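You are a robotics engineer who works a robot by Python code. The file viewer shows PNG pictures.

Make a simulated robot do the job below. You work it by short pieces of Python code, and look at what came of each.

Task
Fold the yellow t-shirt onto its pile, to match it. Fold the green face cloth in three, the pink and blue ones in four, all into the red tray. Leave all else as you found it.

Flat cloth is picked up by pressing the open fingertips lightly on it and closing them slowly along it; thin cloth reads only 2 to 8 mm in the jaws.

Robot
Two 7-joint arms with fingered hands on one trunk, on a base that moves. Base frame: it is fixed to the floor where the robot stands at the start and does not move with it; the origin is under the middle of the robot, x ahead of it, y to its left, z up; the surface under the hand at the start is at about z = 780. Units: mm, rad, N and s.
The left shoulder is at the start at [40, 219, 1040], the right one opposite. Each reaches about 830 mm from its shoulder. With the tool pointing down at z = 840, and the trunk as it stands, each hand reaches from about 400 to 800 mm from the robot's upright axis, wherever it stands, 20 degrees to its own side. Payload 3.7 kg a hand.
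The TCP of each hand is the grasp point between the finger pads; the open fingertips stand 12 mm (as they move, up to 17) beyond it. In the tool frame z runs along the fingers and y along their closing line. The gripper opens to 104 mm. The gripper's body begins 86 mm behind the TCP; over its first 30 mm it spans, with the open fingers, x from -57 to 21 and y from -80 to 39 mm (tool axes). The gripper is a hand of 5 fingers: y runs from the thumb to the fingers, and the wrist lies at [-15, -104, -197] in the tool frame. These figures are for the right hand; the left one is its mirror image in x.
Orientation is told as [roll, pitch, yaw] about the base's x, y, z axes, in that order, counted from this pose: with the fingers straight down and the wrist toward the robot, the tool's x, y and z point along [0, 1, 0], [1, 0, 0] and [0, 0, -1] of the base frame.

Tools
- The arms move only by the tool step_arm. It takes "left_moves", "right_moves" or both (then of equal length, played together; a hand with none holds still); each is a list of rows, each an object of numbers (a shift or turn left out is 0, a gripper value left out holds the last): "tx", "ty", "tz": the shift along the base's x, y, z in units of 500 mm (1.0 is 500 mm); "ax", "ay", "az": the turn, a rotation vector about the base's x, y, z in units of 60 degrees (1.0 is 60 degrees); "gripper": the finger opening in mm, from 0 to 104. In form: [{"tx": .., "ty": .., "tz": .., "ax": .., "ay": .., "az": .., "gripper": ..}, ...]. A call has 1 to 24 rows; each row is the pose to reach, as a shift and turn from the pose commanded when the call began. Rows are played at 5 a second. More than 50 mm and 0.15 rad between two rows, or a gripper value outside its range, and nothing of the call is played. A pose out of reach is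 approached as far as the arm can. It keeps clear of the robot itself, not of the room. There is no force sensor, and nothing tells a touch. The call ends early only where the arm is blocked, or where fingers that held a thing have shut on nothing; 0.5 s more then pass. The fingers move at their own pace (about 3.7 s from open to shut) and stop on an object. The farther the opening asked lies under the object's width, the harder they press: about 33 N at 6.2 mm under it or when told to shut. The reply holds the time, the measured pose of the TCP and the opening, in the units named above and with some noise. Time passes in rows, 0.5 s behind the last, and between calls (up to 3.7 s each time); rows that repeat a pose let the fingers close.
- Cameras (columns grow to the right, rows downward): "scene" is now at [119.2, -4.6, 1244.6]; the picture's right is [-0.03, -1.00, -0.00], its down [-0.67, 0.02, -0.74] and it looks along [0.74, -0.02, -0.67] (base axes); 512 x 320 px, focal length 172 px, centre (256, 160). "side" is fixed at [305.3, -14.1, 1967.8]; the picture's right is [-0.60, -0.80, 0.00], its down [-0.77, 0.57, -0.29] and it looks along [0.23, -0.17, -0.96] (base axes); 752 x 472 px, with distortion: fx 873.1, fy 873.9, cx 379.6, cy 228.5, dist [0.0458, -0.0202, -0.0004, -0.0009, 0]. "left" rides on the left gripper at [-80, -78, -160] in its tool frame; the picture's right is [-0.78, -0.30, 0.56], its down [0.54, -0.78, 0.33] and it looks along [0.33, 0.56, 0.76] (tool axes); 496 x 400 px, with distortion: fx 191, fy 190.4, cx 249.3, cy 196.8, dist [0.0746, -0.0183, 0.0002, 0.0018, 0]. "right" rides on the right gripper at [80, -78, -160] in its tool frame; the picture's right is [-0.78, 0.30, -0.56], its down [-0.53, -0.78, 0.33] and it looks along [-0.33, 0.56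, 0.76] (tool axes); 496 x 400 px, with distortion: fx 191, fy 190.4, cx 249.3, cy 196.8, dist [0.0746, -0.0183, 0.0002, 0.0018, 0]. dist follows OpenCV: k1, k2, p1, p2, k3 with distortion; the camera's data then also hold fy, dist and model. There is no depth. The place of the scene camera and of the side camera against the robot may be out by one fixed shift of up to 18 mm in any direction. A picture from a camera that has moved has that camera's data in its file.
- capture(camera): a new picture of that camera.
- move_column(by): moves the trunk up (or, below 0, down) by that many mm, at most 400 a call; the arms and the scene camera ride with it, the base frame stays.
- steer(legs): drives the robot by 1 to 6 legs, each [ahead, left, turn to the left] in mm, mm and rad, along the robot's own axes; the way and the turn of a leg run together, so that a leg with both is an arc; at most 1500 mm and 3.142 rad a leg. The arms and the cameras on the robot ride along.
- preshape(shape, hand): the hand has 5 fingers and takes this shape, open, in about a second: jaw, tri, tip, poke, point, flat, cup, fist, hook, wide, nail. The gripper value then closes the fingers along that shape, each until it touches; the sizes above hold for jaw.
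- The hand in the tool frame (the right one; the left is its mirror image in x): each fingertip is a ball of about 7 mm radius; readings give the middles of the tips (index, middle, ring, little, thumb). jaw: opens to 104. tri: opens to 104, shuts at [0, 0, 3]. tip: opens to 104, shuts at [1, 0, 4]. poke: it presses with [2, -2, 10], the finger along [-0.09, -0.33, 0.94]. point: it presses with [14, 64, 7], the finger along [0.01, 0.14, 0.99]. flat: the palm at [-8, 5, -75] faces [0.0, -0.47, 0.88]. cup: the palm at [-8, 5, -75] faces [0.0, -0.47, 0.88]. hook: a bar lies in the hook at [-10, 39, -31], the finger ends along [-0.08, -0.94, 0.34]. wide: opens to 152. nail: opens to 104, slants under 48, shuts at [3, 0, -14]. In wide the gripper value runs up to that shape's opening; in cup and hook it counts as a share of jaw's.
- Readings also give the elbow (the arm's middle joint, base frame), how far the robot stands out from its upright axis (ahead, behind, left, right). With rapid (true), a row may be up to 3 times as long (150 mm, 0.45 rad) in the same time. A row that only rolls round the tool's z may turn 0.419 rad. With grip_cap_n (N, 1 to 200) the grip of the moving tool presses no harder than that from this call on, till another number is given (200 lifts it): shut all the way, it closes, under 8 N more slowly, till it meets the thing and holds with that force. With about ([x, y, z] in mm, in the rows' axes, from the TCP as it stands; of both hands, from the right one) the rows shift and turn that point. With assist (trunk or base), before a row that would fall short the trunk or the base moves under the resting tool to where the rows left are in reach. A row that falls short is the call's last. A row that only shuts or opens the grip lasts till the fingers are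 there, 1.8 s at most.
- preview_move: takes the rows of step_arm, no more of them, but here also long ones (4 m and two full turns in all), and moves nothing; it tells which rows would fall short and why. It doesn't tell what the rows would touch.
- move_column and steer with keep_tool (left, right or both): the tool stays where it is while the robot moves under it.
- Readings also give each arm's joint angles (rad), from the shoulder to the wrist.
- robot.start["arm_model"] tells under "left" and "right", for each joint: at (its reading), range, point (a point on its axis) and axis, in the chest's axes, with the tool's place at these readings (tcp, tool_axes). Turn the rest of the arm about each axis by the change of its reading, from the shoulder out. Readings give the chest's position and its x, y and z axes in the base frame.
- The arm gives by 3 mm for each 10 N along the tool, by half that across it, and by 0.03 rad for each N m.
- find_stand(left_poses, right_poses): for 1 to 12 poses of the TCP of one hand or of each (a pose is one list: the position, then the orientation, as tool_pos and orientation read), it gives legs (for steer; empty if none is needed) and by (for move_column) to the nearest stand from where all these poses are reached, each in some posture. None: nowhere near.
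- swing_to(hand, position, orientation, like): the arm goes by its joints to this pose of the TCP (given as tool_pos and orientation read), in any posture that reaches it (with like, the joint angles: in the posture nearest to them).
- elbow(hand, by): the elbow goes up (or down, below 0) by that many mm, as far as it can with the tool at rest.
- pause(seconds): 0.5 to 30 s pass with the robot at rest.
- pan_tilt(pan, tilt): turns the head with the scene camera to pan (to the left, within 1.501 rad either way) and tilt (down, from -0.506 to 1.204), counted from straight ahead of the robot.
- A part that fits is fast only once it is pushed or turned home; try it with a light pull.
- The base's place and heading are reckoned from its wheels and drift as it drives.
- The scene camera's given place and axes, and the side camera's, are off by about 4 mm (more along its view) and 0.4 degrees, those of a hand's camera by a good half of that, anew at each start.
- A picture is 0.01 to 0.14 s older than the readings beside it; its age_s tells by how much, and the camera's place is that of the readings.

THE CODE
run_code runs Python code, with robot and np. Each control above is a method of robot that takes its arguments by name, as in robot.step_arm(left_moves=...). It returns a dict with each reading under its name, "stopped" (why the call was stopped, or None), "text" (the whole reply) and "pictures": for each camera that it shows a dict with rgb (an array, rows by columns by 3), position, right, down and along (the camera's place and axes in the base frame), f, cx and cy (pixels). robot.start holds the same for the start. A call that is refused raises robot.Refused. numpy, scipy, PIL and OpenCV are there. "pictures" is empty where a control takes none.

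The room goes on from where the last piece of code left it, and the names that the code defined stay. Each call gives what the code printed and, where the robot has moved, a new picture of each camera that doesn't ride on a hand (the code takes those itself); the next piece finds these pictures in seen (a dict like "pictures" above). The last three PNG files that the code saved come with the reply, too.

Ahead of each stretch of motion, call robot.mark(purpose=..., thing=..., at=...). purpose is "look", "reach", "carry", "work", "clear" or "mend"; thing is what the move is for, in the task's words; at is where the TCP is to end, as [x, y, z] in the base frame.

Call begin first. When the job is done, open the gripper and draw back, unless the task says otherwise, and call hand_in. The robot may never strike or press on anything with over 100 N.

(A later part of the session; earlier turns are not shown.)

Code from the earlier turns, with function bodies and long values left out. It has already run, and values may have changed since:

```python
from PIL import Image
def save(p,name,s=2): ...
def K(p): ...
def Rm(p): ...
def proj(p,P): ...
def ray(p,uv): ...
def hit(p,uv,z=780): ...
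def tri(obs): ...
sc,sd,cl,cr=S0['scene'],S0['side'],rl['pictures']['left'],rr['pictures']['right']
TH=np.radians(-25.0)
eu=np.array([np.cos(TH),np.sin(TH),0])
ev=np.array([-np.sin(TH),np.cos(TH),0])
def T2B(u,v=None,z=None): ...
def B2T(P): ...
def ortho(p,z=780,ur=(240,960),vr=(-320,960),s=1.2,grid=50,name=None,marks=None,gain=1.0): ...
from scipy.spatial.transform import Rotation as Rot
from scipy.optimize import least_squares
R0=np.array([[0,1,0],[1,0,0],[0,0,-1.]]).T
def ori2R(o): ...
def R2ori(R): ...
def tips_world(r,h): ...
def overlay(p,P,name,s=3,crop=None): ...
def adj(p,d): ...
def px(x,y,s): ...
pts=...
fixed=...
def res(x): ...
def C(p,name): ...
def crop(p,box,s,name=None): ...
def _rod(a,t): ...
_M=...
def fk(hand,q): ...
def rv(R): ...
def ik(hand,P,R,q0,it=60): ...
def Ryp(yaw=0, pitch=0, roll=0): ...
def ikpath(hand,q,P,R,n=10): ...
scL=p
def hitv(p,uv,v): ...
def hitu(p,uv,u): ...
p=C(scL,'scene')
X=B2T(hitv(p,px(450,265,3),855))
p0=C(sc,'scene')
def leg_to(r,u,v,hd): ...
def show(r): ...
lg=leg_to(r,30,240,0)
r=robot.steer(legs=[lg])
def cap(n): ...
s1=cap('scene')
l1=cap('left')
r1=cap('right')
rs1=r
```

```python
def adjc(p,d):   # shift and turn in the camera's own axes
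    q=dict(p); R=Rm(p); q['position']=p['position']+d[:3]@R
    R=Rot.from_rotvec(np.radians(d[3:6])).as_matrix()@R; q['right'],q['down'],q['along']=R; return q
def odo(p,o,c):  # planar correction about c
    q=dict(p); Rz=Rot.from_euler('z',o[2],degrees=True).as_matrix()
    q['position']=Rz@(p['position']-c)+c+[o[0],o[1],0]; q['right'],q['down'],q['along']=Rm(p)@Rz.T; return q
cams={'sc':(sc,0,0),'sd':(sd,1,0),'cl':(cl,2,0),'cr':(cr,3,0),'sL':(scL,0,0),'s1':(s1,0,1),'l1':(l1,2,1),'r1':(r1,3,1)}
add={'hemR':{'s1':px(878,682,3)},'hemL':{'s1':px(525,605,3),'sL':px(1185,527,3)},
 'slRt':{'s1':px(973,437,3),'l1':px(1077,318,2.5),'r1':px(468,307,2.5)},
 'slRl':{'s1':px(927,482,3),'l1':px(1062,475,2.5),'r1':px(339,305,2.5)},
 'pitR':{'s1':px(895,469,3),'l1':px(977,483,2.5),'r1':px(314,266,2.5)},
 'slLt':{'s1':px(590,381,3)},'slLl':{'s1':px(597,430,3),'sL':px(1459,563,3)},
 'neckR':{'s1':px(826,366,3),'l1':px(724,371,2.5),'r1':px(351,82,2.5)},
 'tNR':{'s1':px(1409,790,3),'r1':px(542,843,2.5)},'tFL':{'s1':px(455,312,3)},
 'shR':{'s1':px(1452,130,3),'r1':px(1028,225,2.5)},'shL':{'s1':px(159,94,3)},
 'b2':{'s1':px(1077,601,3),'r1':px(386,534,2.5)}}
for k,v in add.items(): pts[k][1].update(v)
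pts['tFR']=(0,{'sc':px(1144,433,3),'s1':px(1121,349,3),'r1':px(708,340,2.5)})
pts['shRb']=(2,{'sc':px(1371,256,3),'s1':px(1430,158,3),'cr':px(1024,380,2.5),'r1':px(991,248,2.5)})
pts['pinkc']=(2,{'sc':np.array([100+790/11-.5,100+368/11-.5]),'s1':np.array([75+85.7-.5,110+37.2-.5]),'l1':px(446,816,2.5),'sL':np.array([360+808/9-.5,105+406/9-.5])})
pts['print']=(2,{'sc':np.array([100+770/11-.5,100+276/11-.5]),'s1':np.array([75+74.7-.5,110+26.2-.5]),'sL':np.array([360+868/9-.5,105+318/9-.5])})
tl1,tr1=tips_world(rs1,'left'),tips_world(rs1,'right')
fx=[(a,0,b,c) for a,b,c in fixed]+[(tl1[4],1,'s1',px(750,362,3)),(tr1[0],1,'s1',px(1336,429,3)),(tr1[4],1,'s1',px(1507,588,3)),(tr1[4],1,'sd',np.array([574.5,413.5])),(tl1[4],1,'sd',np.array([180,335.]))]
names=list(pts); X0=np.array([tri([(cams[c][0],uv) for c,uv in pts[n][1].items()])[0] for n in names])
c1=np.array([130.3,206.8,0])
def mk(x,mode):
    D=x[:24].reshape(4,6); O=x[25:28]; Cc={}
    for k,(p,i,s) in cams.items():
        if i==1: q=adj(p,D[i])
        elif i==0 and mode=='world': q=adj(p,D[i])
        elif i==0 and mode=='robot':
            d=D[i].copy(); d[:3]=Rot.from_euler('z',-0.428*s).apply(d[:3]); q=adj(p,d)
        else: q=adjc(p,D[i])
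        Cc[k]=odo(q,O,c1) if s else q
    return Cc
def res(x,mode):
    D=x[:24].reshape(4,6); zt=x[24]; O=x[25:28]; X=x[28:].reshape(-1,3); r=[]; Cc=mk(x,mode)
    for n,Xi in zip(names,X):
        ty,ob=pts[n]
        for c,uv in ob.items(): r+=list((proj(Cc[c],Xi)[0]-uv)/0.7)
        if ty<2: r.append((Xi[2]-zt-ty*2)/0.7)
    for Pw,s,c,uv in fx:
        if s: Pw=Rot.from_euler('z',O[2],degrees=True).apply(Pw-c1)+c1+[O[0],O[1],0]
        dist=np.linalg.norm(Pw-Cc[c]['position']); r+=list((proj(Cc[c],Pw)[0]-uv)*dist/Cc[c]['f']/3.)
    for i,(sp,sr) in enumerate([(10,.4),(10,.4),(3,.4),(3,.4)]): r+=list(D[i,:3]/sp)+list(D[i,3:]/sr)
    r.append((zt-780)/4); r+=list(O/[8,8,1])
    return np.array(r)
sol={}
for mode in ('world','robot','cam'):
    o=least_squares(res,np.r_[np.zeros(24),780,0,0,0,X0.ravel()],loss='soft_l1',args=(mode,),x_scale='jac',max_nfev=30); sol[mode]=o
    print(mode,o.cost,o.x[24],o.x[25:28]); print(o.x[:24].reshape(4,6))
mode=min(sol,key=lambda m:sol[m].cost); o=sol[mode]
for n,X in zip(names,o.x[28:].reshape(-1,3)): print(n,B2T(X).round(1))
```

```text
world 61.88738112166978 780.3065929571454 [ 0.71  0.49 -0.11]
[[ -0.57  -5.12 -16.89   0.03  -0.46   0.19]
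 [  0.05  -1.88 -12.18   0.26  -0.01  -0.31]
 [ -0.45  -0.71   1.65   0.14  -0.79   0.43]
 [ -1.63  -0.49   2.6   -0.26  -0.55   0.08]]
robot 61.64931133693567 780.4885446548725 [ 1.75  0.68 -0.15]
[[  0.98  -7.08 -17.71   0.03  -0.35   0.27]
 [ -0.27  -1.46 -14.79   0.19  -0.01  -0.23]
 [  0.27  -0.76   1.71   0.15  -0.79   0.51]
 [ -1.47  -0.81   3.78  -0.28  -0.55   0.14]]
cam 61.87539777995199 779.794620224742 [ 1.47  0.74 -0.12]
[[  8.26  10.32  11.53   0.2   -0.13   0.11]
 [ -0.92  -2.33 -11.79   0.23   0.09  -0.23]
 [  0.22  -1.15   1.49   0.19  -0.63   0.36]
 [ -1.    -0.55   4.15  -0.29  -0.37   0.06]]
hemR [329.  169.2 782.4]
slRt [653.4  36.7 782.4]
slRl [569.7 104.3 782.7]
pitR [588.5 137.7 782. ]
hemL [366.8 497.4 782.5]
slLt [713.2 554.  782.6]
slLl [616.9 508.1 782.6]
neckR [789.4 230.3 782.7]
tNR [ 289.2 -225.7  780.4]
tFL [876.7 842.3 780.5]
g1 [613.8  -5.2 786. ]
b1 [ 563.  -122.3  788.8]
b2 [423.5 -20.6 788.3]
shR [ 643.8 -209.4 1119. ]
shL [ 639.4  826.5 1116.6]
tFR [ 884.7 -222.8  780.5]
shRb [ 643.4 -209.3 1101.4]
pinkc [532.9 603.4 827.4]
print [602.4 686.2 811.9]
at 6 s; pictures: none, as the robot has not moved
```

```python
D=sol['world'].x[:24].reshape(4,6)
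CAL={'scene':D[0].copy(),'side':D[1].copy(),'left':D[2].copy(),'right':D[3].copy()}
def C(p,name): return adj(p,CAL[name]) if name in('scene','side') else adjc(p,CAL[name])
def cap(n): return C(robot.capture(camera=n)['pictures'][n],n)
def avgcap(n,k=3):
    ps=[cap(n) for _ in range(k)]; p=dict(ps[-1]); p['rgb']=np.mean([q['rgb'] for q in ps],0).astype(np.uint8); return p
S1=avgcap('scene')
a=ortho(S1,z=815,ur=(280,760),vr=(540,860),s=2,gain=1.4); b=ortho(C(sc,'scene'),z=815,ur=(280,760),vr=(540,860),s=2,gain=1.2)
Image.fromarray(np.hstack([a,b])).save('a.png')
ortho(S1,z=782,ur=(270,900),vr=(-280,620),s=1.6,name='b.png',gain=1.2);
```

```text
at 6 s; pictures: a.png, b.png
```

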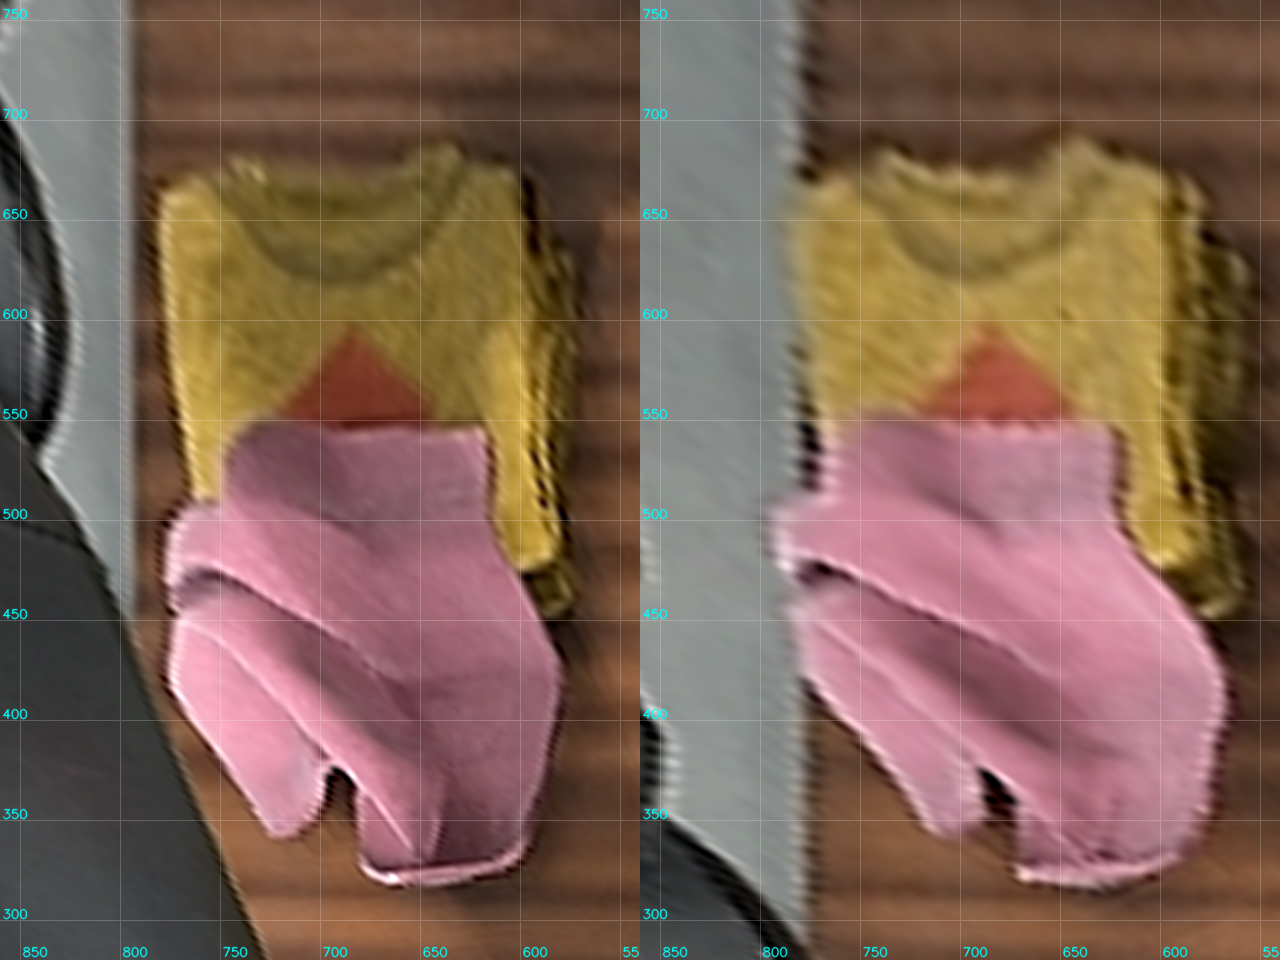

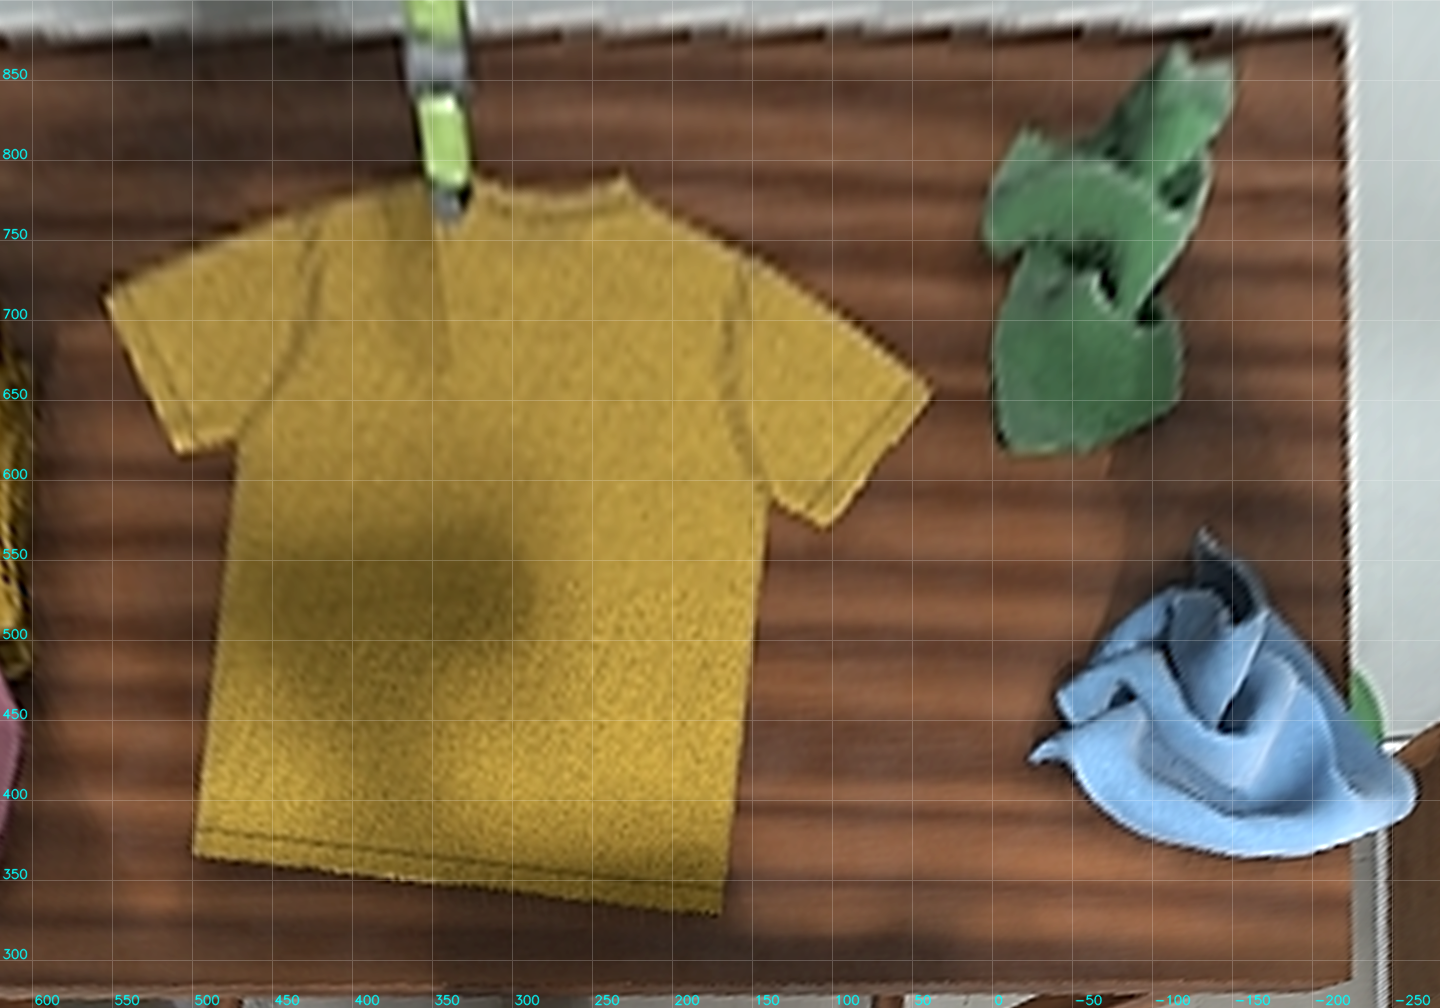

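```python
from scipy.spatial.transform import Slerp
from scipy.interpolate import PchipInterpolator
RT=Rot.from_euler('z',TH).as_matrix()
HS=('left','right')
ST={'r':r}; CMD={}; TIPLOG={h:[] for h in HS}
def upd(r):
    ST['r']=r
    for h in HS: TIPLOG[h].append((r[h+'_shape'],r[h+'_opening'],np.array(r[h+'_fingertips'])))
    return r
def meas(h,r=None):
    r=r or ST['r']; return B2T(r[h+'_tool_pos']),RT.T@ori2R(r[h+'_orientation'])
def sync(hs=HS):
    for h in hs:
        P,R=meas(h); g=CMD[h][2] if h in CMD else 104.
        CMD[h]=(P,R,g)
sync()
def kp(u,v,z,yaw=None,pitch=0,roll=0,g=None,R=None):
    return (np.array([u,v,z],float),R if R is not None else (None if yaw is None else Ryp(yaw,pitch,roll)),g)
def chest(r=None):
    r=r or ST['r']; A=np.array(r['chest axes']); u,s,vt=np.linalg.svd(A); A=u@vt
    return B2T(r['chest position']),RT.T@A.T      # position, columns = chest axes in table frame
def plan(paths,step=40,rot=0.13,n=None,ease=True):
    """paths: hand -> list of keys (same count); smooth curve through them; returns hand -> list of (P,R,g)"""
    keys={}
    for h,ks in paths.items():
        L=[CMD[h]]
        for P,R,g in ks: L.append((np.array(P,float),L[-1][1] if R is None else R,L[-1][2] if g is None else g))
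        keys[h]=L
    m=len(next(iter(keys.values())))
    steps=np.broadcast_to(step,(m-1,))
    dur=np.array([max([max(np.linalg.norm(L[i+1][0]-L[i][0])/steps[i],np.linalg.norm(rv(L[i+1][1]@L[i][1].T))/rot,abs(L[i+1][2]-L[i][2])/5.6) for L in keys.values()]+[.3]) for i in range(m-1)])
    T=np.r_[0,np.cumsum(dur)]; N=n or int(np.ceil(T[-1]))
    while True:
        ts=np.linspace(0,T[-1],N+1)[1:]; out={}; ok=True
        for h,L in keys.items():
            Ps=PchipInterpolator(T,np.array([k[0] for k in L]))(ts)
            Rs=Slerp(T,Rot.from_matrix(np.array([k[1] for k in L])))(np.minimum(ts,T[-1])).as_matrix()
            gs=np.interp(ts,T,[k[2] for k in L]); out[h]=list(zip(Ps,Rs,gs))
            A=[L[0]]+out[h]
            ok&=all(np.linalg.norm(b[0]-a[0])<49 and np.linalg.norm(rv(b[1]@a[1].T))<.147 for a,b in zip(A,A[1:]))
        if ok: return out
        N+=1
BOX={'shelf':((640,-212,1097),(890,830,1121)),'tray':((652,68,1119),(885,425,1192)),'white':((652,430,1119),(885,620,1200)),'bluepile':((660,-200,1119),(885,60,1165)),
     'backwall':((885,-2000,0),(2000,2000,3000)),'leftwall':((-2000,850,0),(2000,2000,3000)),'handle':((20,790,985),(180,860,1045)),'table':((287,-227,740),(885,845,780))}
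def dbox(P,b): return np.linalg.norm(np.maximum(0,np.maximum(np.array(b[0])-P,P-np.array(b[1]))),axis=-1)
def spheres(h,P,R,q=None,ch=None):
    sx=1 if h=='right' else -1
    L=[((-15,-104,-197),72,'wrist'),((-15,-70,-150),42,'cuff'),((-15,-25,-100),45,'palm'),((-15,10,-70),42,'knuckles'),((80,-78,-160),30,'cam')]
    S=[(P+R@(np.array(p)*[sx,1,1]),rr,nm) for p,rr,nm in L]
    if q is not None:
        cp,cR=ch or chest(); pt=fk(h,q)[2]@cR.T+cp
        S+=[(pt[3],68,'elbow')]+[(pt[3]+(pt[5]-pt[3])*f,62,'forearm') for f in (.25,.5,.75)]+[((pt[1]+pt[3])/2,55,'upper')]
    return S
def check(rows,q0=None,ch=None,verbose=True,skip=()):
    cp,cR=ch or chest(); out={}; SS={}
    for h,L in rows.items():
        q=np.array(q0[h] if q0 and h in q0 else ST['r'][h+'_joint angles']); worst={}; emax=0; marg=9; SS[h]=[]
        for i,(P,R,g) in enumerate(L):
            q,e,er=ik(h,cR.T@(P-cp),cR.T@R,q); emax=max(emax,e+er*100)
            mm=np.minimum(q-_M[h]['lo'],_M[h]['hi']-q)
            if mm.min()<marg: marg=mm.min(); jm=mm.argmin()+1
            S=spheres(h,P,R,q,(cp,cR)); SS[h].append(S)
            for c,rr,nm in S:
                for bn,b in BOX.items():
                    d=dbox(c,b)-rr
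                    if d<worst.get(bn,(1e9,))[0]: worst[bn]=(round(float(d)),nm,i)
        out[h]=q
        if verbose: print(h,len(L),'rows; ik err',round(emax,1),'joint margin',round(marg,2),'j',jm,'q end',q.round(2),{k:v for k,v in worst.items() if v[0]<45 and k not in skip})
    for h in HS:
        if h not in SS: SS[h]=[spheres(h,*CMD[h][:2],np.array(ST['r'][h+'_joint angles']))]*len(next(iter(rows.values())))
    d=min((np.linalg.norm(a[0]-b[0])-a[1]-b[1],a[2],b[2],i) for i,(A,B) in enumerate(zip(SS['left'],SS['right'])) for a in A for b in B)
    if verbose: print('between arms',round(d[0]),d[1:])
    return out
def torows(h,L):
    P0,Rc,g0=CMD[h]; o=[]
    for P,R,g in L:
        d=RT@(P-P0)/500; w=RT@rv(R@Rc.T)/np.radians(60)
        o.append(dict(tx=float(d[0]),ty=float(d[1]),tz=float(d[2]),ax=float(w[0]),ay=float(w[1]),az=float(w[2]),gripper=float(round(g,2))))
    return o
def preview(rows):
    n=len(next(iter(rows.values()))); idx=np.unique(np.linspace(0,n-1,min(n,24)).round().astype(int))
    t=robot.preview_move(**{h+'_moves':torows(h,[L[i] for i in idx]) for h,L in rows.items()})['text']
    print('PREVIEW:',' | '.join(l for l in t.split('\n') if 'fingertips at' not in l)); return t
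def play(rows,quiet=False,**kw):
    n=len(next(iter(rows.values()))); k=int(np.ceil(n/24)); cuts=np.linspace(0,n,k+1).round().astype(int)
    for a,b in zip(cuts,cuts[1:]):
        r=upd(robot.step_arm(**{h+'_moves':torows(h,L[a:b]) for h,L in rows.items()},**kw))
        for h,L in rows.items(): CMD[h]=L[b-1]
        dev={h:meas(h)[0]-CMD[h][0] for h in rows}
        if r['stopped'] or max(np.linalg.norm(d) for d in dev.values())>15:
            print('!! STOP',r['text'][:900]); show(r); raise RuntimeError('stopped')
    if not quiet:
        show(r); print('  dev',{h:(d.round(1).tolist(),np.degrees(rv(meas(h)[1]@CMD[h][1].T)).round(1).tolist()) for h,d in dev.items()})
    return r
def mark(purpose,thing,P): robot.mark(purpose=purpose,thing=thing,at=[float(x) for x in T2B(np.array(P,float)).round()])
# shirt frame
H=np.array([347.9,333.3]); SA=np.radians(-6.6); sa=np.array([np.cos(SA),np.sin(SA)]); sb=np.array([-np.sin(SA),np.cos(SA)])
def SH(s,t): return H+s*sa+t*sb
# wrist posture of the right arm with room for turning inward
cp,cR=chest()
Pg=np.r_[SH(335,-226),850]; Pg[0]-=60; Rg=Ryp(83.4,0,-35)
print('tool z',Rg[:,2],'wrist',Pg+Rg@[-15,-104,-197],'cam',Pg+Rg@[80,-78,-160])
qc=np.array(r['right_joint angles']); qf=qc.copy(); qf[4]+=np.pi; qf[5]*=-1; qf[6]+=np.pi
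for nm,q0 in (('same',qc),('flip',qf)):
    q,e,er=ikpath('right',q0,cR.T@(Pg-cp),cR.T@Rg,20); print(nm,q,e,er,cR@fk('right',q)[2][3]+cp)
```

```text
tool z [ 0.57 -0.07 -0.82] wrist [ 482.71  -21.44 1019.98] cam [429.48  10.89 935.18]
same [ 2.09  0.79 -2.42  1.9  -2.32  0.19 -2.97] 20.4959377371373 0.10825591430500475 [ 283.59 -189.27 1142.37]
flip [ 0.88  0.76 -0.66  1.79  1.22 -1.16 -0.95] 0.002301102418655499 0.0 [ 268.35 -183.15  900.6 ]
at 6 s; pictures: none, as the robot has not moved
```

```python
def simswing(h,q0,q1,n=20):
    cp,cR=chest(); p0=cR@fk(h,q0)[0]+cp; p1=cR@fk(h,q1)[0]+cp; worst={}; dl=0; zs=[]; tr=[]
    for f in np.linspace(0,1,n):
        q=q0+(q1-q0)*f; p,R,_,_=fk(h,q); P=cR@p+cp; R=cR@R; tr.append(P)
        t=np.clip((P-p0)@(p1-p0)/np.sum((p1-p0)**2),0,1); dl=max(dl,np.linalg.norm(P-p0-t*(p1-p0))); zs.append(P[2])
        for c,rr,nm in spheres(h,P,R,q)+[(P,40,'tips')]:
            for bn,b in BOX.items():
                d=dbox(c,b)-rr
                if d<worst.get(bn,(1e9,))[0]: worst[bn]=(round(float(d)),nm,round(f,2))
    print('off line',round(dl),'min z',round(min(zs)),{k:v for k,v in worst.items() if v[0]<100}); return np.array(tr)
for P_,yaw,ro in (((540,40,920),70,-35),((560,50,900),83,-35),((500,0,950),60,-35),((520,20,960),70,-45)):
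    q,e,er=ikpath('right',qf,cR.T@(np.array(P_)-cp),cR.T@Ryp(yaw,0,ro),20); print(P_,q,round(e,1),cR@fk('right',q)[2][3]+cp)
    tr=simswing('right',qc,q)
    print(tr[::4].round(0).tolist())
```

```text
(540, 40, 920) [ 0.94  0.89 -0.58  2.08  1.13 -1.34 -0.53] 0.0 [ 252.08 -213.8   931.25]
off line 323 min z 920 {'shelf': (-7, 'tips', np.float64(0.79)), 'tray': (67, 'tips', np.float64(0.84)), 'bluepile': (13, 'tips', np.float64(0.79)), 'table': (87, 'elbow', np.float64(1.0))}
[[376.0, -103.0, 1001.0], [366.0, 76.0, 1092.0], [392.0, 73.0, 1259.0], [529.0, -22.0, 1262.0], [610.0, -16.0, 1068.0]]
(560, 50, 900) [ 0.9   0.84 -0.56  1.93  1.3  -1.28 -0.87] 0.0 [ 256.08 -204.13  917.92]
off line 320 min z 900 {'shelf': (-36, 'tips', np.float64(0.79)), 'tray': (72, 'knuckles', np.float64(0.84)), 'bluepile': (-10, 'tips', np.float64(0.79)), 'table': (73, 'elbow', np.float64(1.0))}
[[376.0, -103.0, 1001.0], [368.0, 71.0, 1094.0], [406.0, 55.0, 1262.0], [556.0, -47.0, 1251.0], [638.0, -27.0, 1043.0]]
(500, 0, 950) [ 0.95  1.02 -0.49  2.23  1.15 -1.45 -0.33] 0.0 [ 225.58 -239.43  952.06]
off line 335 min z 950 {'shelf': (31, 'tips', np.float64(0.84)), 'tray': (95, 'tips', np.float64(0.84)), 'bluepile': (53, 'tips', np.float64(0.79))}
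[[376.0, -103.0, 1001.0], [358.0, 81.0, 1098.0], [370.0, 79.0, 1271.0], [494.0, -22.0, 1283.0], [569.0, -36.0, 1096.0]]
(520, 20, 960) [ 0.93  1.   -0.51  2.23  1.1  -1.31 -0.53] 0.0 [ 227.19 -236.71  946.87]
off line 326 min z 960 {'shelf': (28, 'tips', np.float64(0.84)), 'tray': (77, 'tips', np.float64(0.84)), 'bluepile': (48, 'tips', np.float64(0.84))}
[[376.0, -103.0, 1001.0], [357.0, 79.0, 1088.0], [364.0, 89.0, 1255.0], [483.0, -1.0, 1282.0], [572.0, -17.0, 1112.0]]
at 6 s; pictures: none, as the robot has not moved
```

```python
g=SH(335,-226)
rows=plan({'right':[kp(520,0,920,45,0,-25),kp(g[0]-20,g[1],830,83.4,0,-35),kp(g[0],g[1],792)]})
preview(rows)
def elb_ik(h,P,R,q0,ze):
    cp,cR=chest(); m=_M[h]
    def f(q):
        p,Rq,pt,_=fk(h,q); return np.r_[(cR@p+cp-P)/100,rv(cR@Rq@R.T)*3,((cR@pt[3]+cp)[2]-ze)/1000]
    o=least_squares(f,np.clip(q0,m['lo']+.06,m['hi']-.06),bounds=(m['lo']+.05,m['hi']-.05),max_nfev=80); return o.x,o.cost
for P_,ypr in (((520,30,900),(60,20,-35)),((540,40,880),(70,10,-45)),((520,40,900),(70,25,-40))):
  for ze in (1040,1150):
    q,c=elb_ik('right',np.array(P_,float),Ryp(*ypr),np.array([1.5,.8,-1.5,2.,1.5,-.8,-.5]),ze); print(P_,ypr,ze,q,round(c,5)); tr=simswing('right',qc,q); print('   ',tr[::4].round(0).tolist())
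```

```text
PREVIEW: right hand would fall short: row 11, 12, 13, 14 (row 11: joint 2, 7 at its end (1 is at the shoulder); short by 10.0 mm and 0.052 rad; another posture of the arm reaches the last pose; with assist the robot looks for a place from which the rows are in reach)
(520, 30, 900) (60, 20, -35) 1040 [ 1.59  1.34 -1.65  2.27  0.74 -0.55  0.26] 0.0
off line 256 min z 900 {'shelf': (76, 'tips', np.float64(0.79)), 'tray': (95, 'tips', np.float64(0.79)), 'table': (80, 'tips', np.float64(1.0))}
    [[376.0, -103.0, 1001.0], [357.0, 58.0, 1026.0], [368.0, 126.0, 1119.0], [460.0, 107.0, 1144.0], [538.0, 62.0, 1030.0]]
(520, 30, 900) (60, 20, -35) 1150 [ 2.34  1.21 -2.52  2.27  0.41 -0.4   0.75] 0.00066
off line 246 min z 900 {'table': (80, 'tips', np.float64(1.0))}
    [[376.0, -103.0, 1001.0], [367.0, 59.0, 1013.0], [374.0, 146.0, 1078.0], [445.0, 158.0, 1086.0], [515.0, 110.0, 995.0]]
(540, 40, 880) (70, 10, -45) 1040 [ 1.6   1.24 -1.71  2.21  0.7  -0.56  0.04] 0.0
off line 261 min z 880 {'shelf': (64, 'tips', np.float64(0.79)), 'tray': (84, 'tips', np.float64(0.79)), 'bluepile': (94, 'tips', np.float64(0.79)), 'table': (60, 'tips', np.float64(1.0))}
    [[376.0, -103.0, 1001.0], [361.0, 59.0, 1024.0], [375.0, 130.0, 1115.0], [472.0, 117.0, 1138.0], [556.0, 78.0, 1017.0]]
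(540, 40, 880) (70, 10, -45) 1150 [ 2.26  1.07 -2.52  2.21  0.26 -0.4   0.69] 0.00017
off line 252 min z 880 {'table': (60, 'tips', np.float64(1.0))}
    [[376.0, -103.0, 1001.0], [374.0, 61.0, 1008.0], [383.0, 155.0, 1067.0], [452.0, 182.0, 1066.0], [525.0, 138.0, 970.0]]
(520, 40, 900) (70, 25, -40) 1040 [ 1.62  1.38 -1.78  2.24  0.64 -0.28  0.24] 0.0
off line 229 min z 900 {'table': (80, 'tips', np.float64(1.0))}
    [[376.0, -103.0, 1001.0], [356.0, 47.0, 1011.0], [364.0, 120.0, 1084.0], [444.0, 115.0, 1110.0], [522.0, 74.0, 1017.0]]
(520, 40, 900) (70, 25, -40) 1150 [ 2.28  1.27 -2.52  2.24 -0.06 -0.22  1.03] 0.00152
off line 191 min z 900 {'table': (80, 'tips', np.float64(1.0))}
    [[376.0, -103.0, 1001.0], [383.0, 40.0, 1001.0], [398.0, 123.0, 1039.0], [452.0, 139.0, 1038.0], [505.0, 102.0, 971.0]]
at 6 s; pictures: scene, side
```

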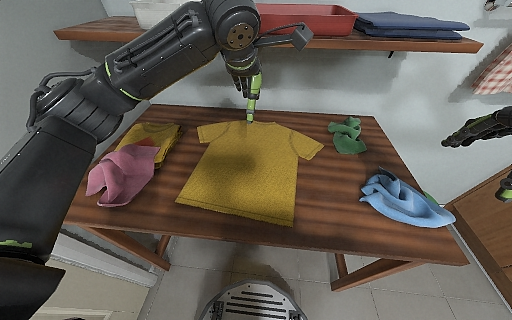

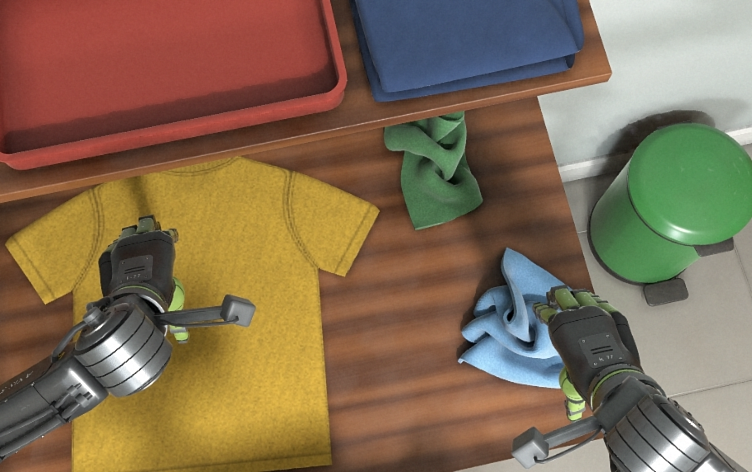

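```python
for A,yprA in (((480,0,950),(35,35,-25)),((480,10,960),(40,45,-25)),((470,20,960),(45,45,-15))):
    rows=plan({'right':[kp(*A,*yprA,g=60)],'left':[kp(420,280,900,-50,0,0,g=60)]})
    qq=check(rows); qa=qq['right']; print(' elbow',cR@fk('right',qa)[2][3]+cp)
    qf=qa.copy(); qf[4]+=np.pi; qf[5]*=-1; qf[6]+=np.pi
    q,c=elb_ik('right',np.array([560,45,880.]),Ryp(75,10,-42),np.array([1.5,.8,-1.5,2.,1.5,-.8,-.5]),1020); print('  B',q,round(c,5)); tr=simswing('right',qa,q); print('   ',tr[::4].round(0).tolist())
```

```text
right 8 rows; ik err 14.3 joint margin 0.03 j 7 q end [ 0.25  0.91  0.06  2.48 -2.44  1.13 -2.97] {}
left 8 rows; ik err 0.0 joint margin 0.25 j 6 q end [ 1.33  0.64 -1.09  2.19  1.24 -1.42  0.59] {}
between arms 186 ('cam', 'cam', 5)
 elbow [ 140.61 -226.6   857.73]
  B [ 1.41  1.2  -1.46  2.07  1.11 -0.54 -0.4 ] 0.0
off line 271 min z 880 {'shelf': (49, 'tips', np.float64(0.79)), 'tray': (72, 'tips', np.float64(0.74)), 'bluepile': (89, 'tips', np.float64(0.79)), 'table': (60, 'tips', np.float64(1.0))}
    [[490.0, -4.0, 950.0], [405.0, 165.0, 985.0], [376.0, 198.0, 1091.0], [486.0, 159.0, 1121.0], [584.0, 92.0, 1000.0]]
right 8 rows; ik err 22.2 joint margin 0.03 j 7 q end [ 0.03  0.95  0.16  2.46 -2.44  0.78 -2.97] {}
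left 8 rows; ik err 0.0 joint margin 0.25 j 6 q end [ 1.33  0.64 -1.09  2.19  1.24 -1.42  0.59] {}
between arms 196 ('cam', 'cam', 4)
 elbow [ 100.03 -234.32  857.89]
  B [ 1.41  1.2  -1.46  2.07  1.11 -0.54 -0.4 ] 0.0
off line 228 min z 880 {'shelf': (46, 'tips', np.float64(0.74)), 'tray': (68, 'tips', np.float64(0.74)), 'bluepile': (83, 'tips', np.float64(0.74)), 'table': (60, 'tips', np.float64(1.0))}
    [[491.0, 5.0, 959.0], [422.0, 150.0, 1010.0], [417.0, 168.0, 1101.0], [517.0, 130.0, 1103.0], [589.0, 79.0, 983.0]]
right 9 rows; ik err 0.1 joint margin 0.04 j 4 q end [-0.24  1.28  0.33  2.41 -2.13  0.41 -2.92] {}
left 9 rows; ik err 0.0 joint margin 0.24 j 6 q end [ 1.33  0.64 -1.09  2.19  1.24 -1.42  0.59] {}
between arms 210 ('knuckles', 'knuckles', 8)
 elbow [  71.8  -280.46  951.63]
  B [ 1.41  1.2  -1.46  2.07  1.11 -0.54 -0.4 ] 0.0
off line 149 min z 880 {'shelf': (45, 'tips', np.float64(0.68)), 'tray': (69, 'tips', np.float64(0.63)), 'bluepile': (74, 'tips', np.float64(0.68)), 'table': (60, 'tips', np.float64(1.0))}
    [[470.0, 20.0, 960.0], [441.0, 97.0, 1021.0], [476.0, 89.0, 1090.0], [557.0, 53.0, 1067.0], [593.0, 40.0, 959.0]]
at 6 s; pictures: none, as the robot has not moved
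```

```python
mark('reach','yellow t-shirt',(655,70,792))
for h in HS: upd(robot.preshape(shape='tip',hand=h))
print(ST['r']['left_fingertips'],ST['r']['right_fingertips'],ST['r']['left_opening'])
rows=plan({'right':[kp(470,20,955,42,42,-15,g=60)],'left':[kp(420,280,900,-50,0,0,g=60)]})
t=preview(rows)
if 'every row' in t:
    r=play(rows); print(r['left_fingertips'],r['right_fingertips'])
```

```text
[[-0.6, 58.7, 1.9], [8.8, -5.3, -46.4], [25.3, -8.1, -55.0], [37.2, -8.1, -61.9], [-0.1, -60.3, 1.9]] [[0.4, 57.7, 3.0], [-9.9, -3.7, -41.0], [-25.0, -6.9, -51.5], [-36.1, -9.7, -57.3], [-0.3, -58.6, 2.3]] 104.1
PREVIEW: every row is in reach
t 10.9 stopped None base [ 30.7 242.5] 0.53 chest z 1038.1
  left [418.8 280.7 900.9] ypr [-49.8  -0.1   0.1] open 58.9 elbow [329. 639. 984.] q [ 1.33  0.64 -1.07  2.2   1.24 -1.44  0.6 ]
  right [469.1  20.6 955.8] ypr [ 41.8  42.2 -14.9] open 58.9 elbow [  92. -256.  891.] q [-0.01  1.07  0.23  2.45 -2.14  0.72 -3.  ]
  dev {'right': ([-0.9, 0.6, 0.8], [0.2, -0.1, -0.1]), 'left': ([-1.2, 0.7, 0.9], [0.2, -0.0, 0.2])}
[[-0.7, 36.7, 3.6], [8.8, -5.3, -46.4], [25.2, -7.0, -56.3], [36.5, -7.8, -62.6], [-0.2, -37.5, 3.0]] [[-0.2, 36.6, 4.3], [-8.8, -4.2, -47.2], [-25.2, -7.5, -55.4], [-37.4, -7.8, -61.9], [0.1, -38.2, 2.8]]
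at 11 s; pictures: scene, side
```

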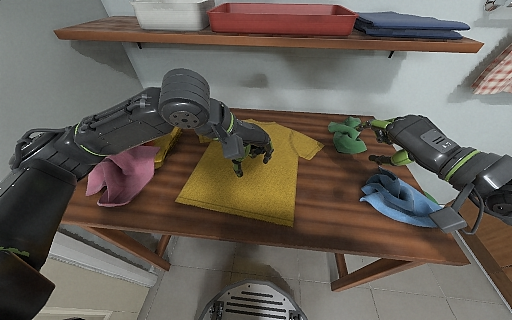

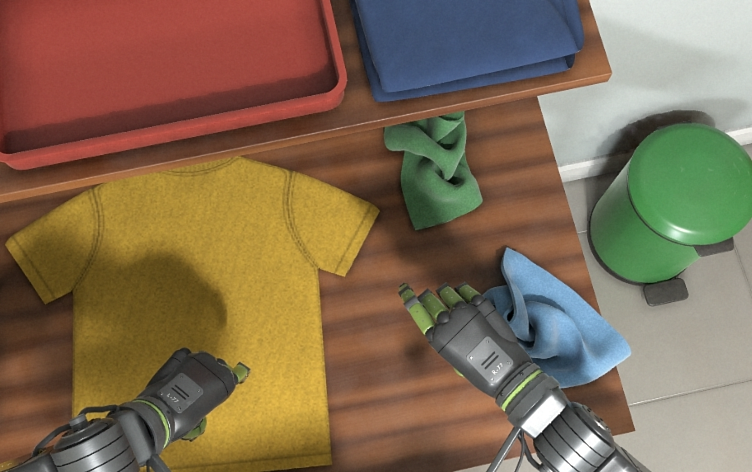

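```python
qa=np.array(r['right_joint angles'])
for B,ypr,ze in (((550,40,890),(70,20,-38),960),((540,40,890),(70,25,-38),1000),((550,40,890),(72,22,-42),940),((530,40,900),(65,30,-35),980)):
    q,c=elb_ik('right',np.array(B,float),Ryp(*ypr),np.array([1.2,.9,-1.,2.,1.5,-.8,-.5]),ze); print(B,ypr,q,round(c,5)); tr=simswing('right',qa,q); print('   ',tr[::4].round(0).tolist())
```

```text
(550, 40, 890) (70, 20, -38) [ 0.83  1.19 -0.81  2.11  1.13 -0.59 -0.41] 0.0
off line 187 min z 890 {'shelf': (40, 'tips', np.float64(0.74)), 'tray': (70, 'tips', np.float64(0.68)), 'bluepile': (69, 'tips', np.float64(0.74)), 'table': (70, 'tips', np.float64(1.0))}
    [[468.0, 22.0, 957.0], [414.0, 119.0, 1027.0], [435.0, 103.0, 1121.0], [531.0, 45.0, 1110.0], [585.0, 22.0, 987.0]]
(540, 40, 890) (70, 25, -38) [ 1.09  1.31 -1.19  2.14  1.03 -0.34 -0.21] 0.0
off line 183 min z 890 {'shelf': (73, 'tips', np.float64(0.74)), 'tray': (95, 'tips', np.float64(0.74)), 'table': (70, 'tips', np.float64(1.0))}
    [[468.0, 22.0, 957.0], [407.0, 131.0, 1008.0], [416.0, 138.0, 1088.0], [503.0, 97.0, 1084.0], [560.0, 56.0, 980.0]]
(550, 40, 890) (72, 22, -42) [ 0.66  1.16 -0.65  2.13  1.08 -0.56 -0.47] 0.0
off line 180 min z 890 {'shelf': (47, 'tips', np.float64(0.74)), 'tray': (79, 'tips', np.float64(0.68)), 'bluepile': (75, 'tips', np.float64(0.74)), 'table': (70, 'tips', np.float64(1.0))}
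    [[468.0, 22.0, 957.0], [415.0, 115.0, 1023.0], [432.0, 98.0, 1115.0], [523.0, 38.0, 1107.0], [579.0, 17.0, 988.0]]
(530, 40, 900) (65, 30, -35) [ 0.78  1.31 -0.85  2.2   0.9  -0.38 -0.03] 0.0
off line 177 min z 900 {'shelf': (78, 'tips', np.float64(0.74)), 'tray': (99, 'tips', np.float64(0.74)), 'table': (80, 'tips', np.float64(1.0))}
    [[468.0, 22.0, 957.0], [408.0, 123.0, 1010.0], [416.0, 124.0, 1092.0], [496.0, 78.0, 1091.0], [549.0, 44.0, 989.0]]
at 11 s; pictures: none, as the robot has not moved
```

```python
def swing(h,P,R,like):
    r=upd(robot.swing_to(hand=h,position=[float(x) for x in T2B(np.array(P,float))],orientation=[float(x) for x in R2ori(RT@R)],like=[float(x) for x in like]))
    CMD[h]=(np.array(P,float),R,CMD[h][2]); show(r); return r
try:
    r=swing('right',B,Ryp(*ypr),q); print(r['text'][:300])
except robot.Refused as e: print('refused',e)
```

```text
t 15.3 stopped None base [ 30.7 242.5] 0.53 chest z 1038.7
  left [419.  280.7 900.7] ypr [-49.8  -0.2   0. ] open 58.9 elbow [329. 639. 984.] q [ 1.33  0.64 -1.07  2.2   1.24 -1.44  0.6 ]
  right [530.2  40.  899.5] ypr [ 65.   30.1 -35. ] open 58.9 elbow [ 151. -277.  976.] q [ 0.74  1.3  -0.81  2.21  0.9  -0.39 -0.04]
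clock: 15.3
left_tool_pos: [498.4, 77.3, 900.7]
left_orientation: [0.0, 0.003, -1.305]
left_opening: 58.9
left_shape: tip
left_fingertips: [[-0.7, 36.7, 3.6], [8.8, -5.3, -46.4], [25.2, -7.0, -56.3], [36.5, -7.8, -62.6], [-0.2, -37.5, 3.0]]
left_joint angles: [1.326, 0.635, -1.07, 2.203, 1.241, -1.4
at 15 s; pictures: scene, side
```

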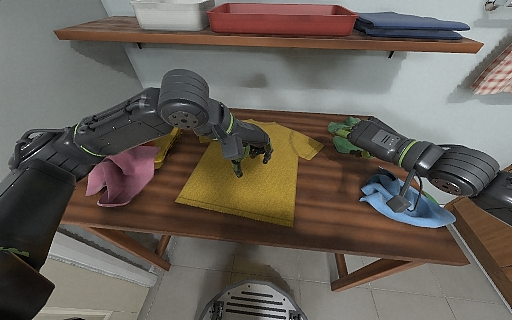

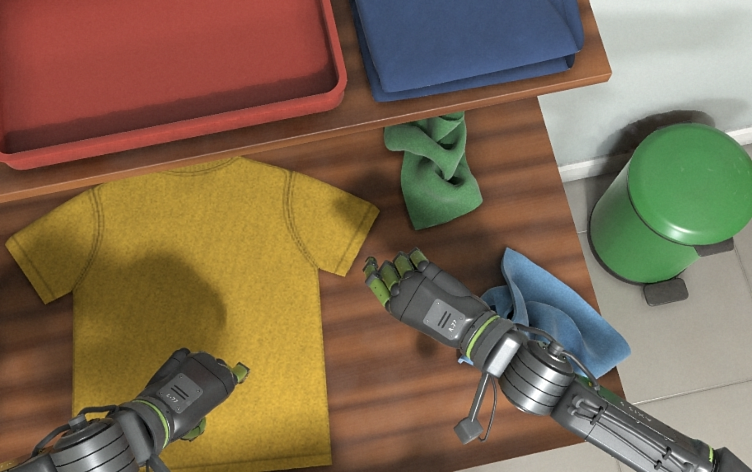

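```python
gR=SH(333,-225); gL=SH(16,-133)
RR=Ryp(83.4,0,-35); RL=Ryp(-96.6,0,0)
rows=plan({'right':[kp(gR[0]-12,gR[1]-3,825,R=RR,g=34),kp(*gR,799,g=32)],'left':[kp(gL[0]+5,gL[1]+5,830,R=RL,g=34),kp(*gL,799,g=32)]},step=[40,15])
qq=check(rows); t=preview(rows)
save_cmd=dict(CMD)
for h in rows: CMD[h]=rows[h][-1]
f=plan({'right':[kp(*SH(333,-190),840),kp(*SH(333,-100),880),kp(*SH(333,-20),840),kp(*SH(333,15),800)],'left':[kp(*SH(16,-112),812),kp(*SH(16,-92),825),kp(*SH(16,-72),812),kp(*SH(16,-62),800)]})
check(f,q0=qq); CMD.update(save_cmd)
```

```text
right 9 rows; ik err 0.1 joint margin 0.42 j 4 q end [ 1.16  0.77 -1.16  1.49  1.43 -0.81 -1.08] {'table': (43, 'knuckles', 8)}
left 9 rows; ik err 0.0 joint margin 0.31 j 4 q end [ 1.13  0.44 -1.25  2.06  1.38 -1.22 -0.18] {}
between arms 138 ('knuckles', 'cam', 4)
PREVIEW: every row is in reach
right 8 rows; ik err 0.0 joint margin 0.56 j 2 q end [ 1.29  0.16 -1.3   1.13  1.09 -0.79 -0.69] {'shelf': (25, 'wrist', 3), 'table': (44, 'knuckles', 7)}
left 8 rows; ik err 0.2 joint margin 0.38 j 4 q end [ 1.1   0.66 -1.18  2.14  1.5  -1.22 -0.34] {}
between arms 73 ('palm', 'cam', 7)
at 15 s; pictures: scene, side
```

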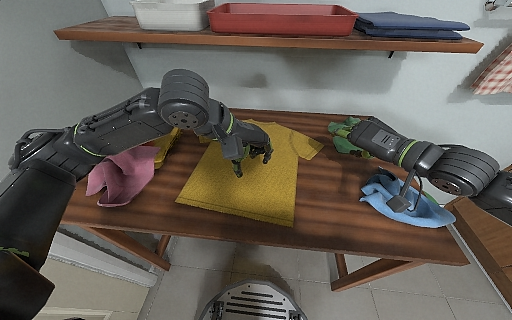

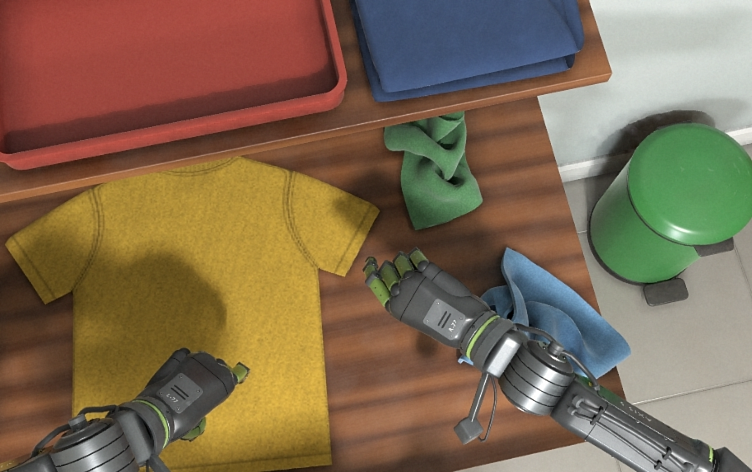

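```python
mark('reach','yellow t-shirt',(*gR,792))
r=play(rows)
def tips(h,r=None):
    r=r or ST['r']; return B2T(tips_world(r,h))[[0,4]]
def handview(name='a.png',s=3,box={'left':(140,130,350,330),'right':(146,130,356,330)},gain={'left':1.35,'right':1.0}):
    ims=[]
    for h in HS:
        p=cap(h); PIC[h]=p; im=crop(p,box[h],s); ims.append(np.clip(im*gain[h],0,255).astype(np.uint8))
    Image.fromarray(np.hstack(ims)).save(name)
PIC={}
handview(s=3.6)
for h in HS: print(h,tips(h),r[h+'_fingertips'])
a=ortho(PIC['left'],z=782,ur=(280,430),vr=(120,300),s=4,grid=20,marks=tips('left'),gain=1.3); b=ortho(PIC['right'],z=782,ur=(570,720),vr=(0,180),s=4,grid=20,marks=tips('right'))
Image.fromarray(np.hstack([a,b])).save('b.png')
```

```text
t 17.7 stopped None base [ 30.7 242.5] 0.53 chest z 1039.9
  left [348.3 199.6 799.6] ypr [-96.5   0.1  -0.3] open 32.7 elbow [339. 584. 922.] q [ 1.13  0.44 -1.25  2.07  1.39 -1.22 -0.18]
  right [653.2  71.8 798.5] ypr [ 83.3   0.2 -35.1] open 30.8 elbow [ 295. -183.  949.] q [ 1.14  0.77 -1.14  1.5   1.42 -0.81 -1.07]
  dev {'right': ([0.3, 0.2, -0.5], [0.2, -0.1, -0.1]), 'left': ([-0.2, 0.2, 0.6], [-0.1, 0.3, 0.1])}
left [[345.44 176.66 795.35]
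 [350.98 223.33 796.05]] [[-0.2, 23.1, 4.3], [8.8, -5.3, -46.4], [25.5, -6.6, -54.4], [36.9, -7.8, -62.7], [0.0, -23.9, 3.5]]
right [[657.97  94.37 794.84]
 [652.38  47.2  796.68]] [[0.4, 23.0, 4.3], [-8.8, -4.2, -47.2], [-25.2, -7.5, -55.4], [-35.7, -8.6, -60.9], [-0.7, -24.5, 2.6]]
at 18 s; pictures: scene, side, a.png, b.png
```

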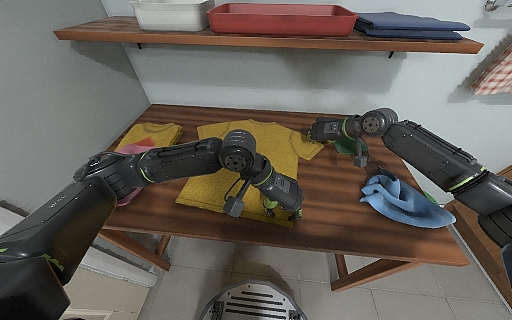

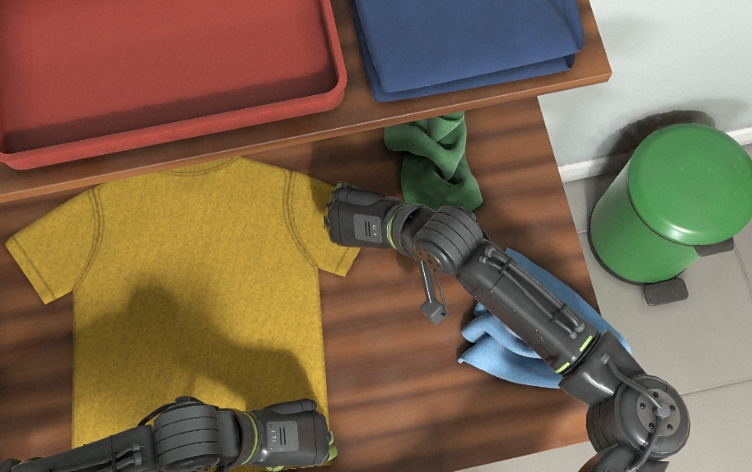

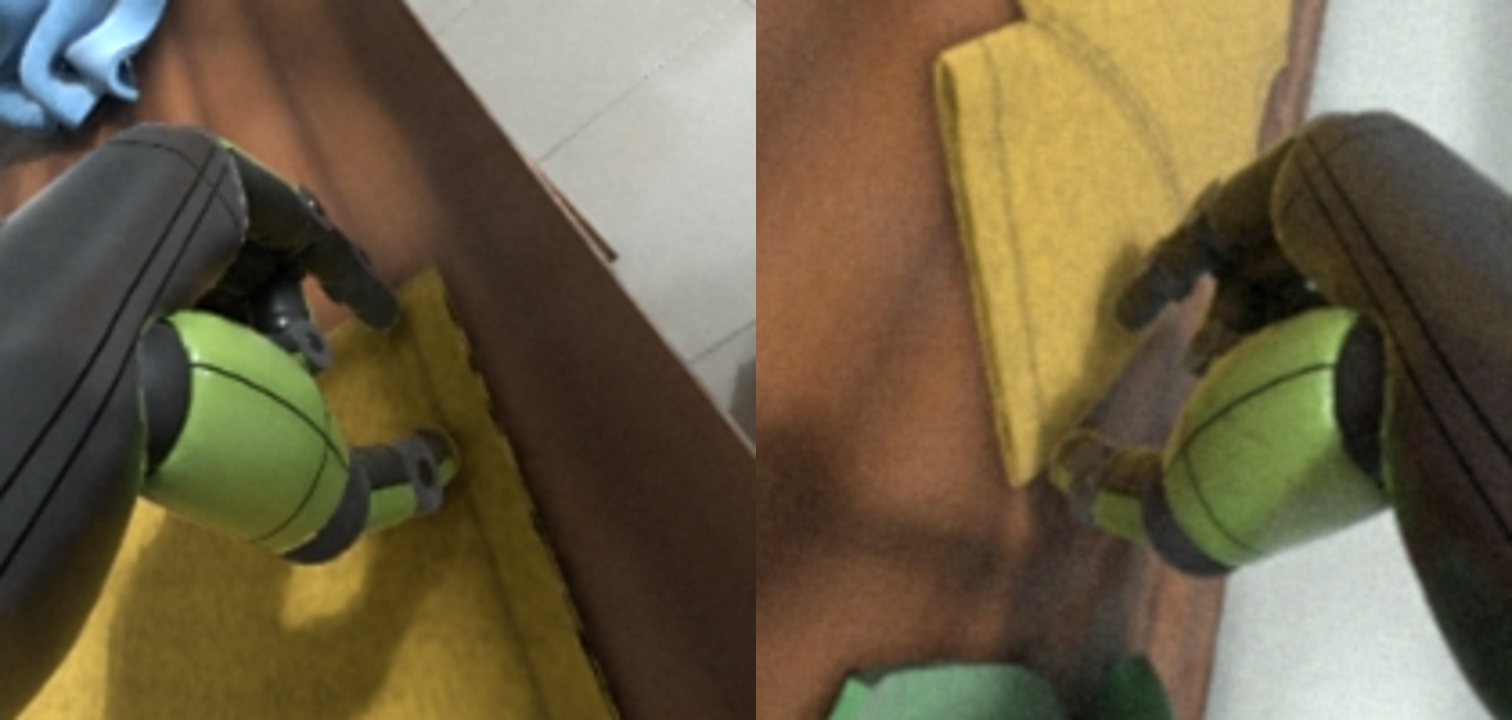

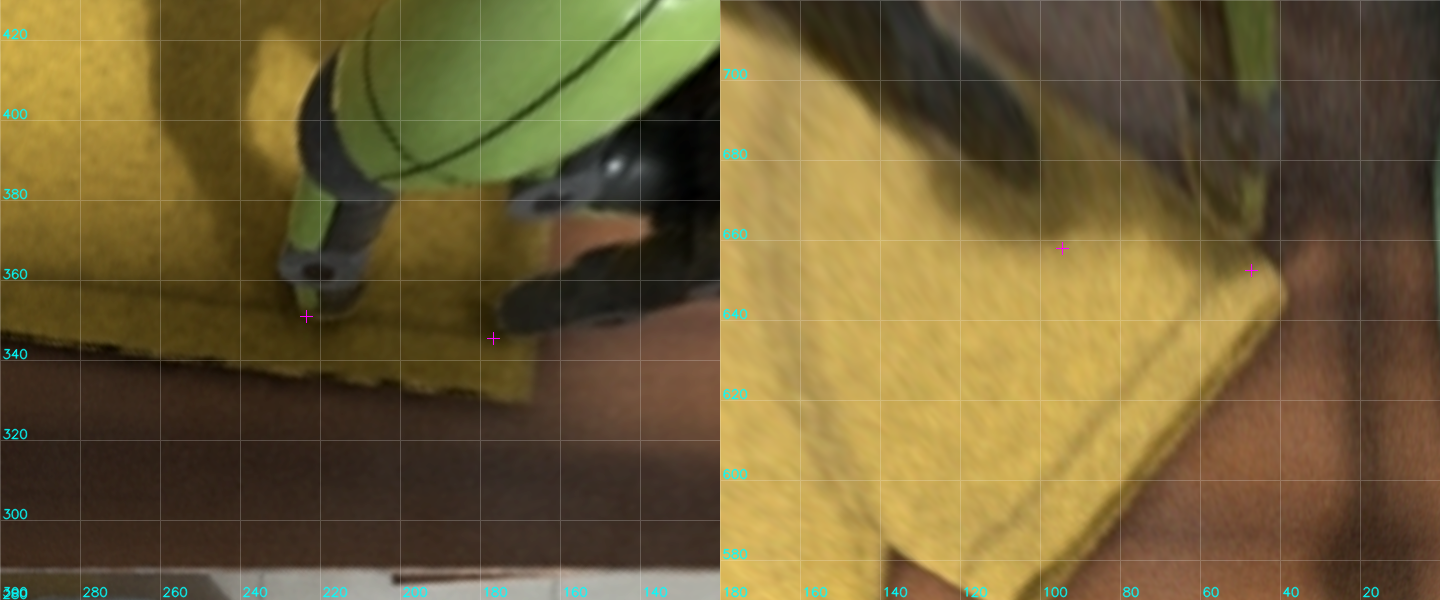

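```python
gR=gR+[-6,1]
RR=Ryp(83.4,2,-35); RL=Ryp(-96.6,.8,0)
rows=plan({'right':[kp(*gR,796,R=RR),kp(*gR,790)],'left':[kp(*gL,795,R=RL),kp(*gL,790)]},step=[7,3])
r=play(rows)
for h in HS: print(h,tips(h),r[h+'_fingertips'])
handview(s=3.6)
```

```text
t 18.8 stopped None base [ 30.7 242.6] 0.53 chest z 1040.0
  left [348.1 199.7 795.3] ypr [-96.5   0.4  -0.1] open 33.4 elbow [336. 585. 919.] q [ 1.12  0.45 -1.26  2.07  1.38 -1.2  -0.18]
  right [647.   72.9 790.2] ypr [ 83.3   2.1 -34.9] open 30.8 elbow [ 289. -186.  942.] q [ 1.11  0.79 -1.13  1.52  1.43 -0.78 -1.08]
  dev {'right': ([0.2, 0.4, 0.2], [0.1, 0.1, -0.1]), 'left': ([-0.4, 0.4, 5.3], [0.4, 0.1, 0.1])}
left [[345.27 176.77 791.16]
 [350.81 223.45 791.63]] [[-0.2, 23.1, 4.3], [8.8, -5.3, -46.4], [25.5, -6.6, -54.4], [36.9, -7.8, -62.7], [0.0, -23.9, 3.5]]
right [[651.85  95.59 787.3 ]
 [646.21  48.38 787.56]] [[0.4, 23.0, 4.3], [-8.8, -4.2, -47.2], [-25.2, -7.5, -55.4], [-35.7, -8.6, -60.9], [-0.7, -24.5, 2.6]]
at 19 s; pictures: scene, side, a.png
```

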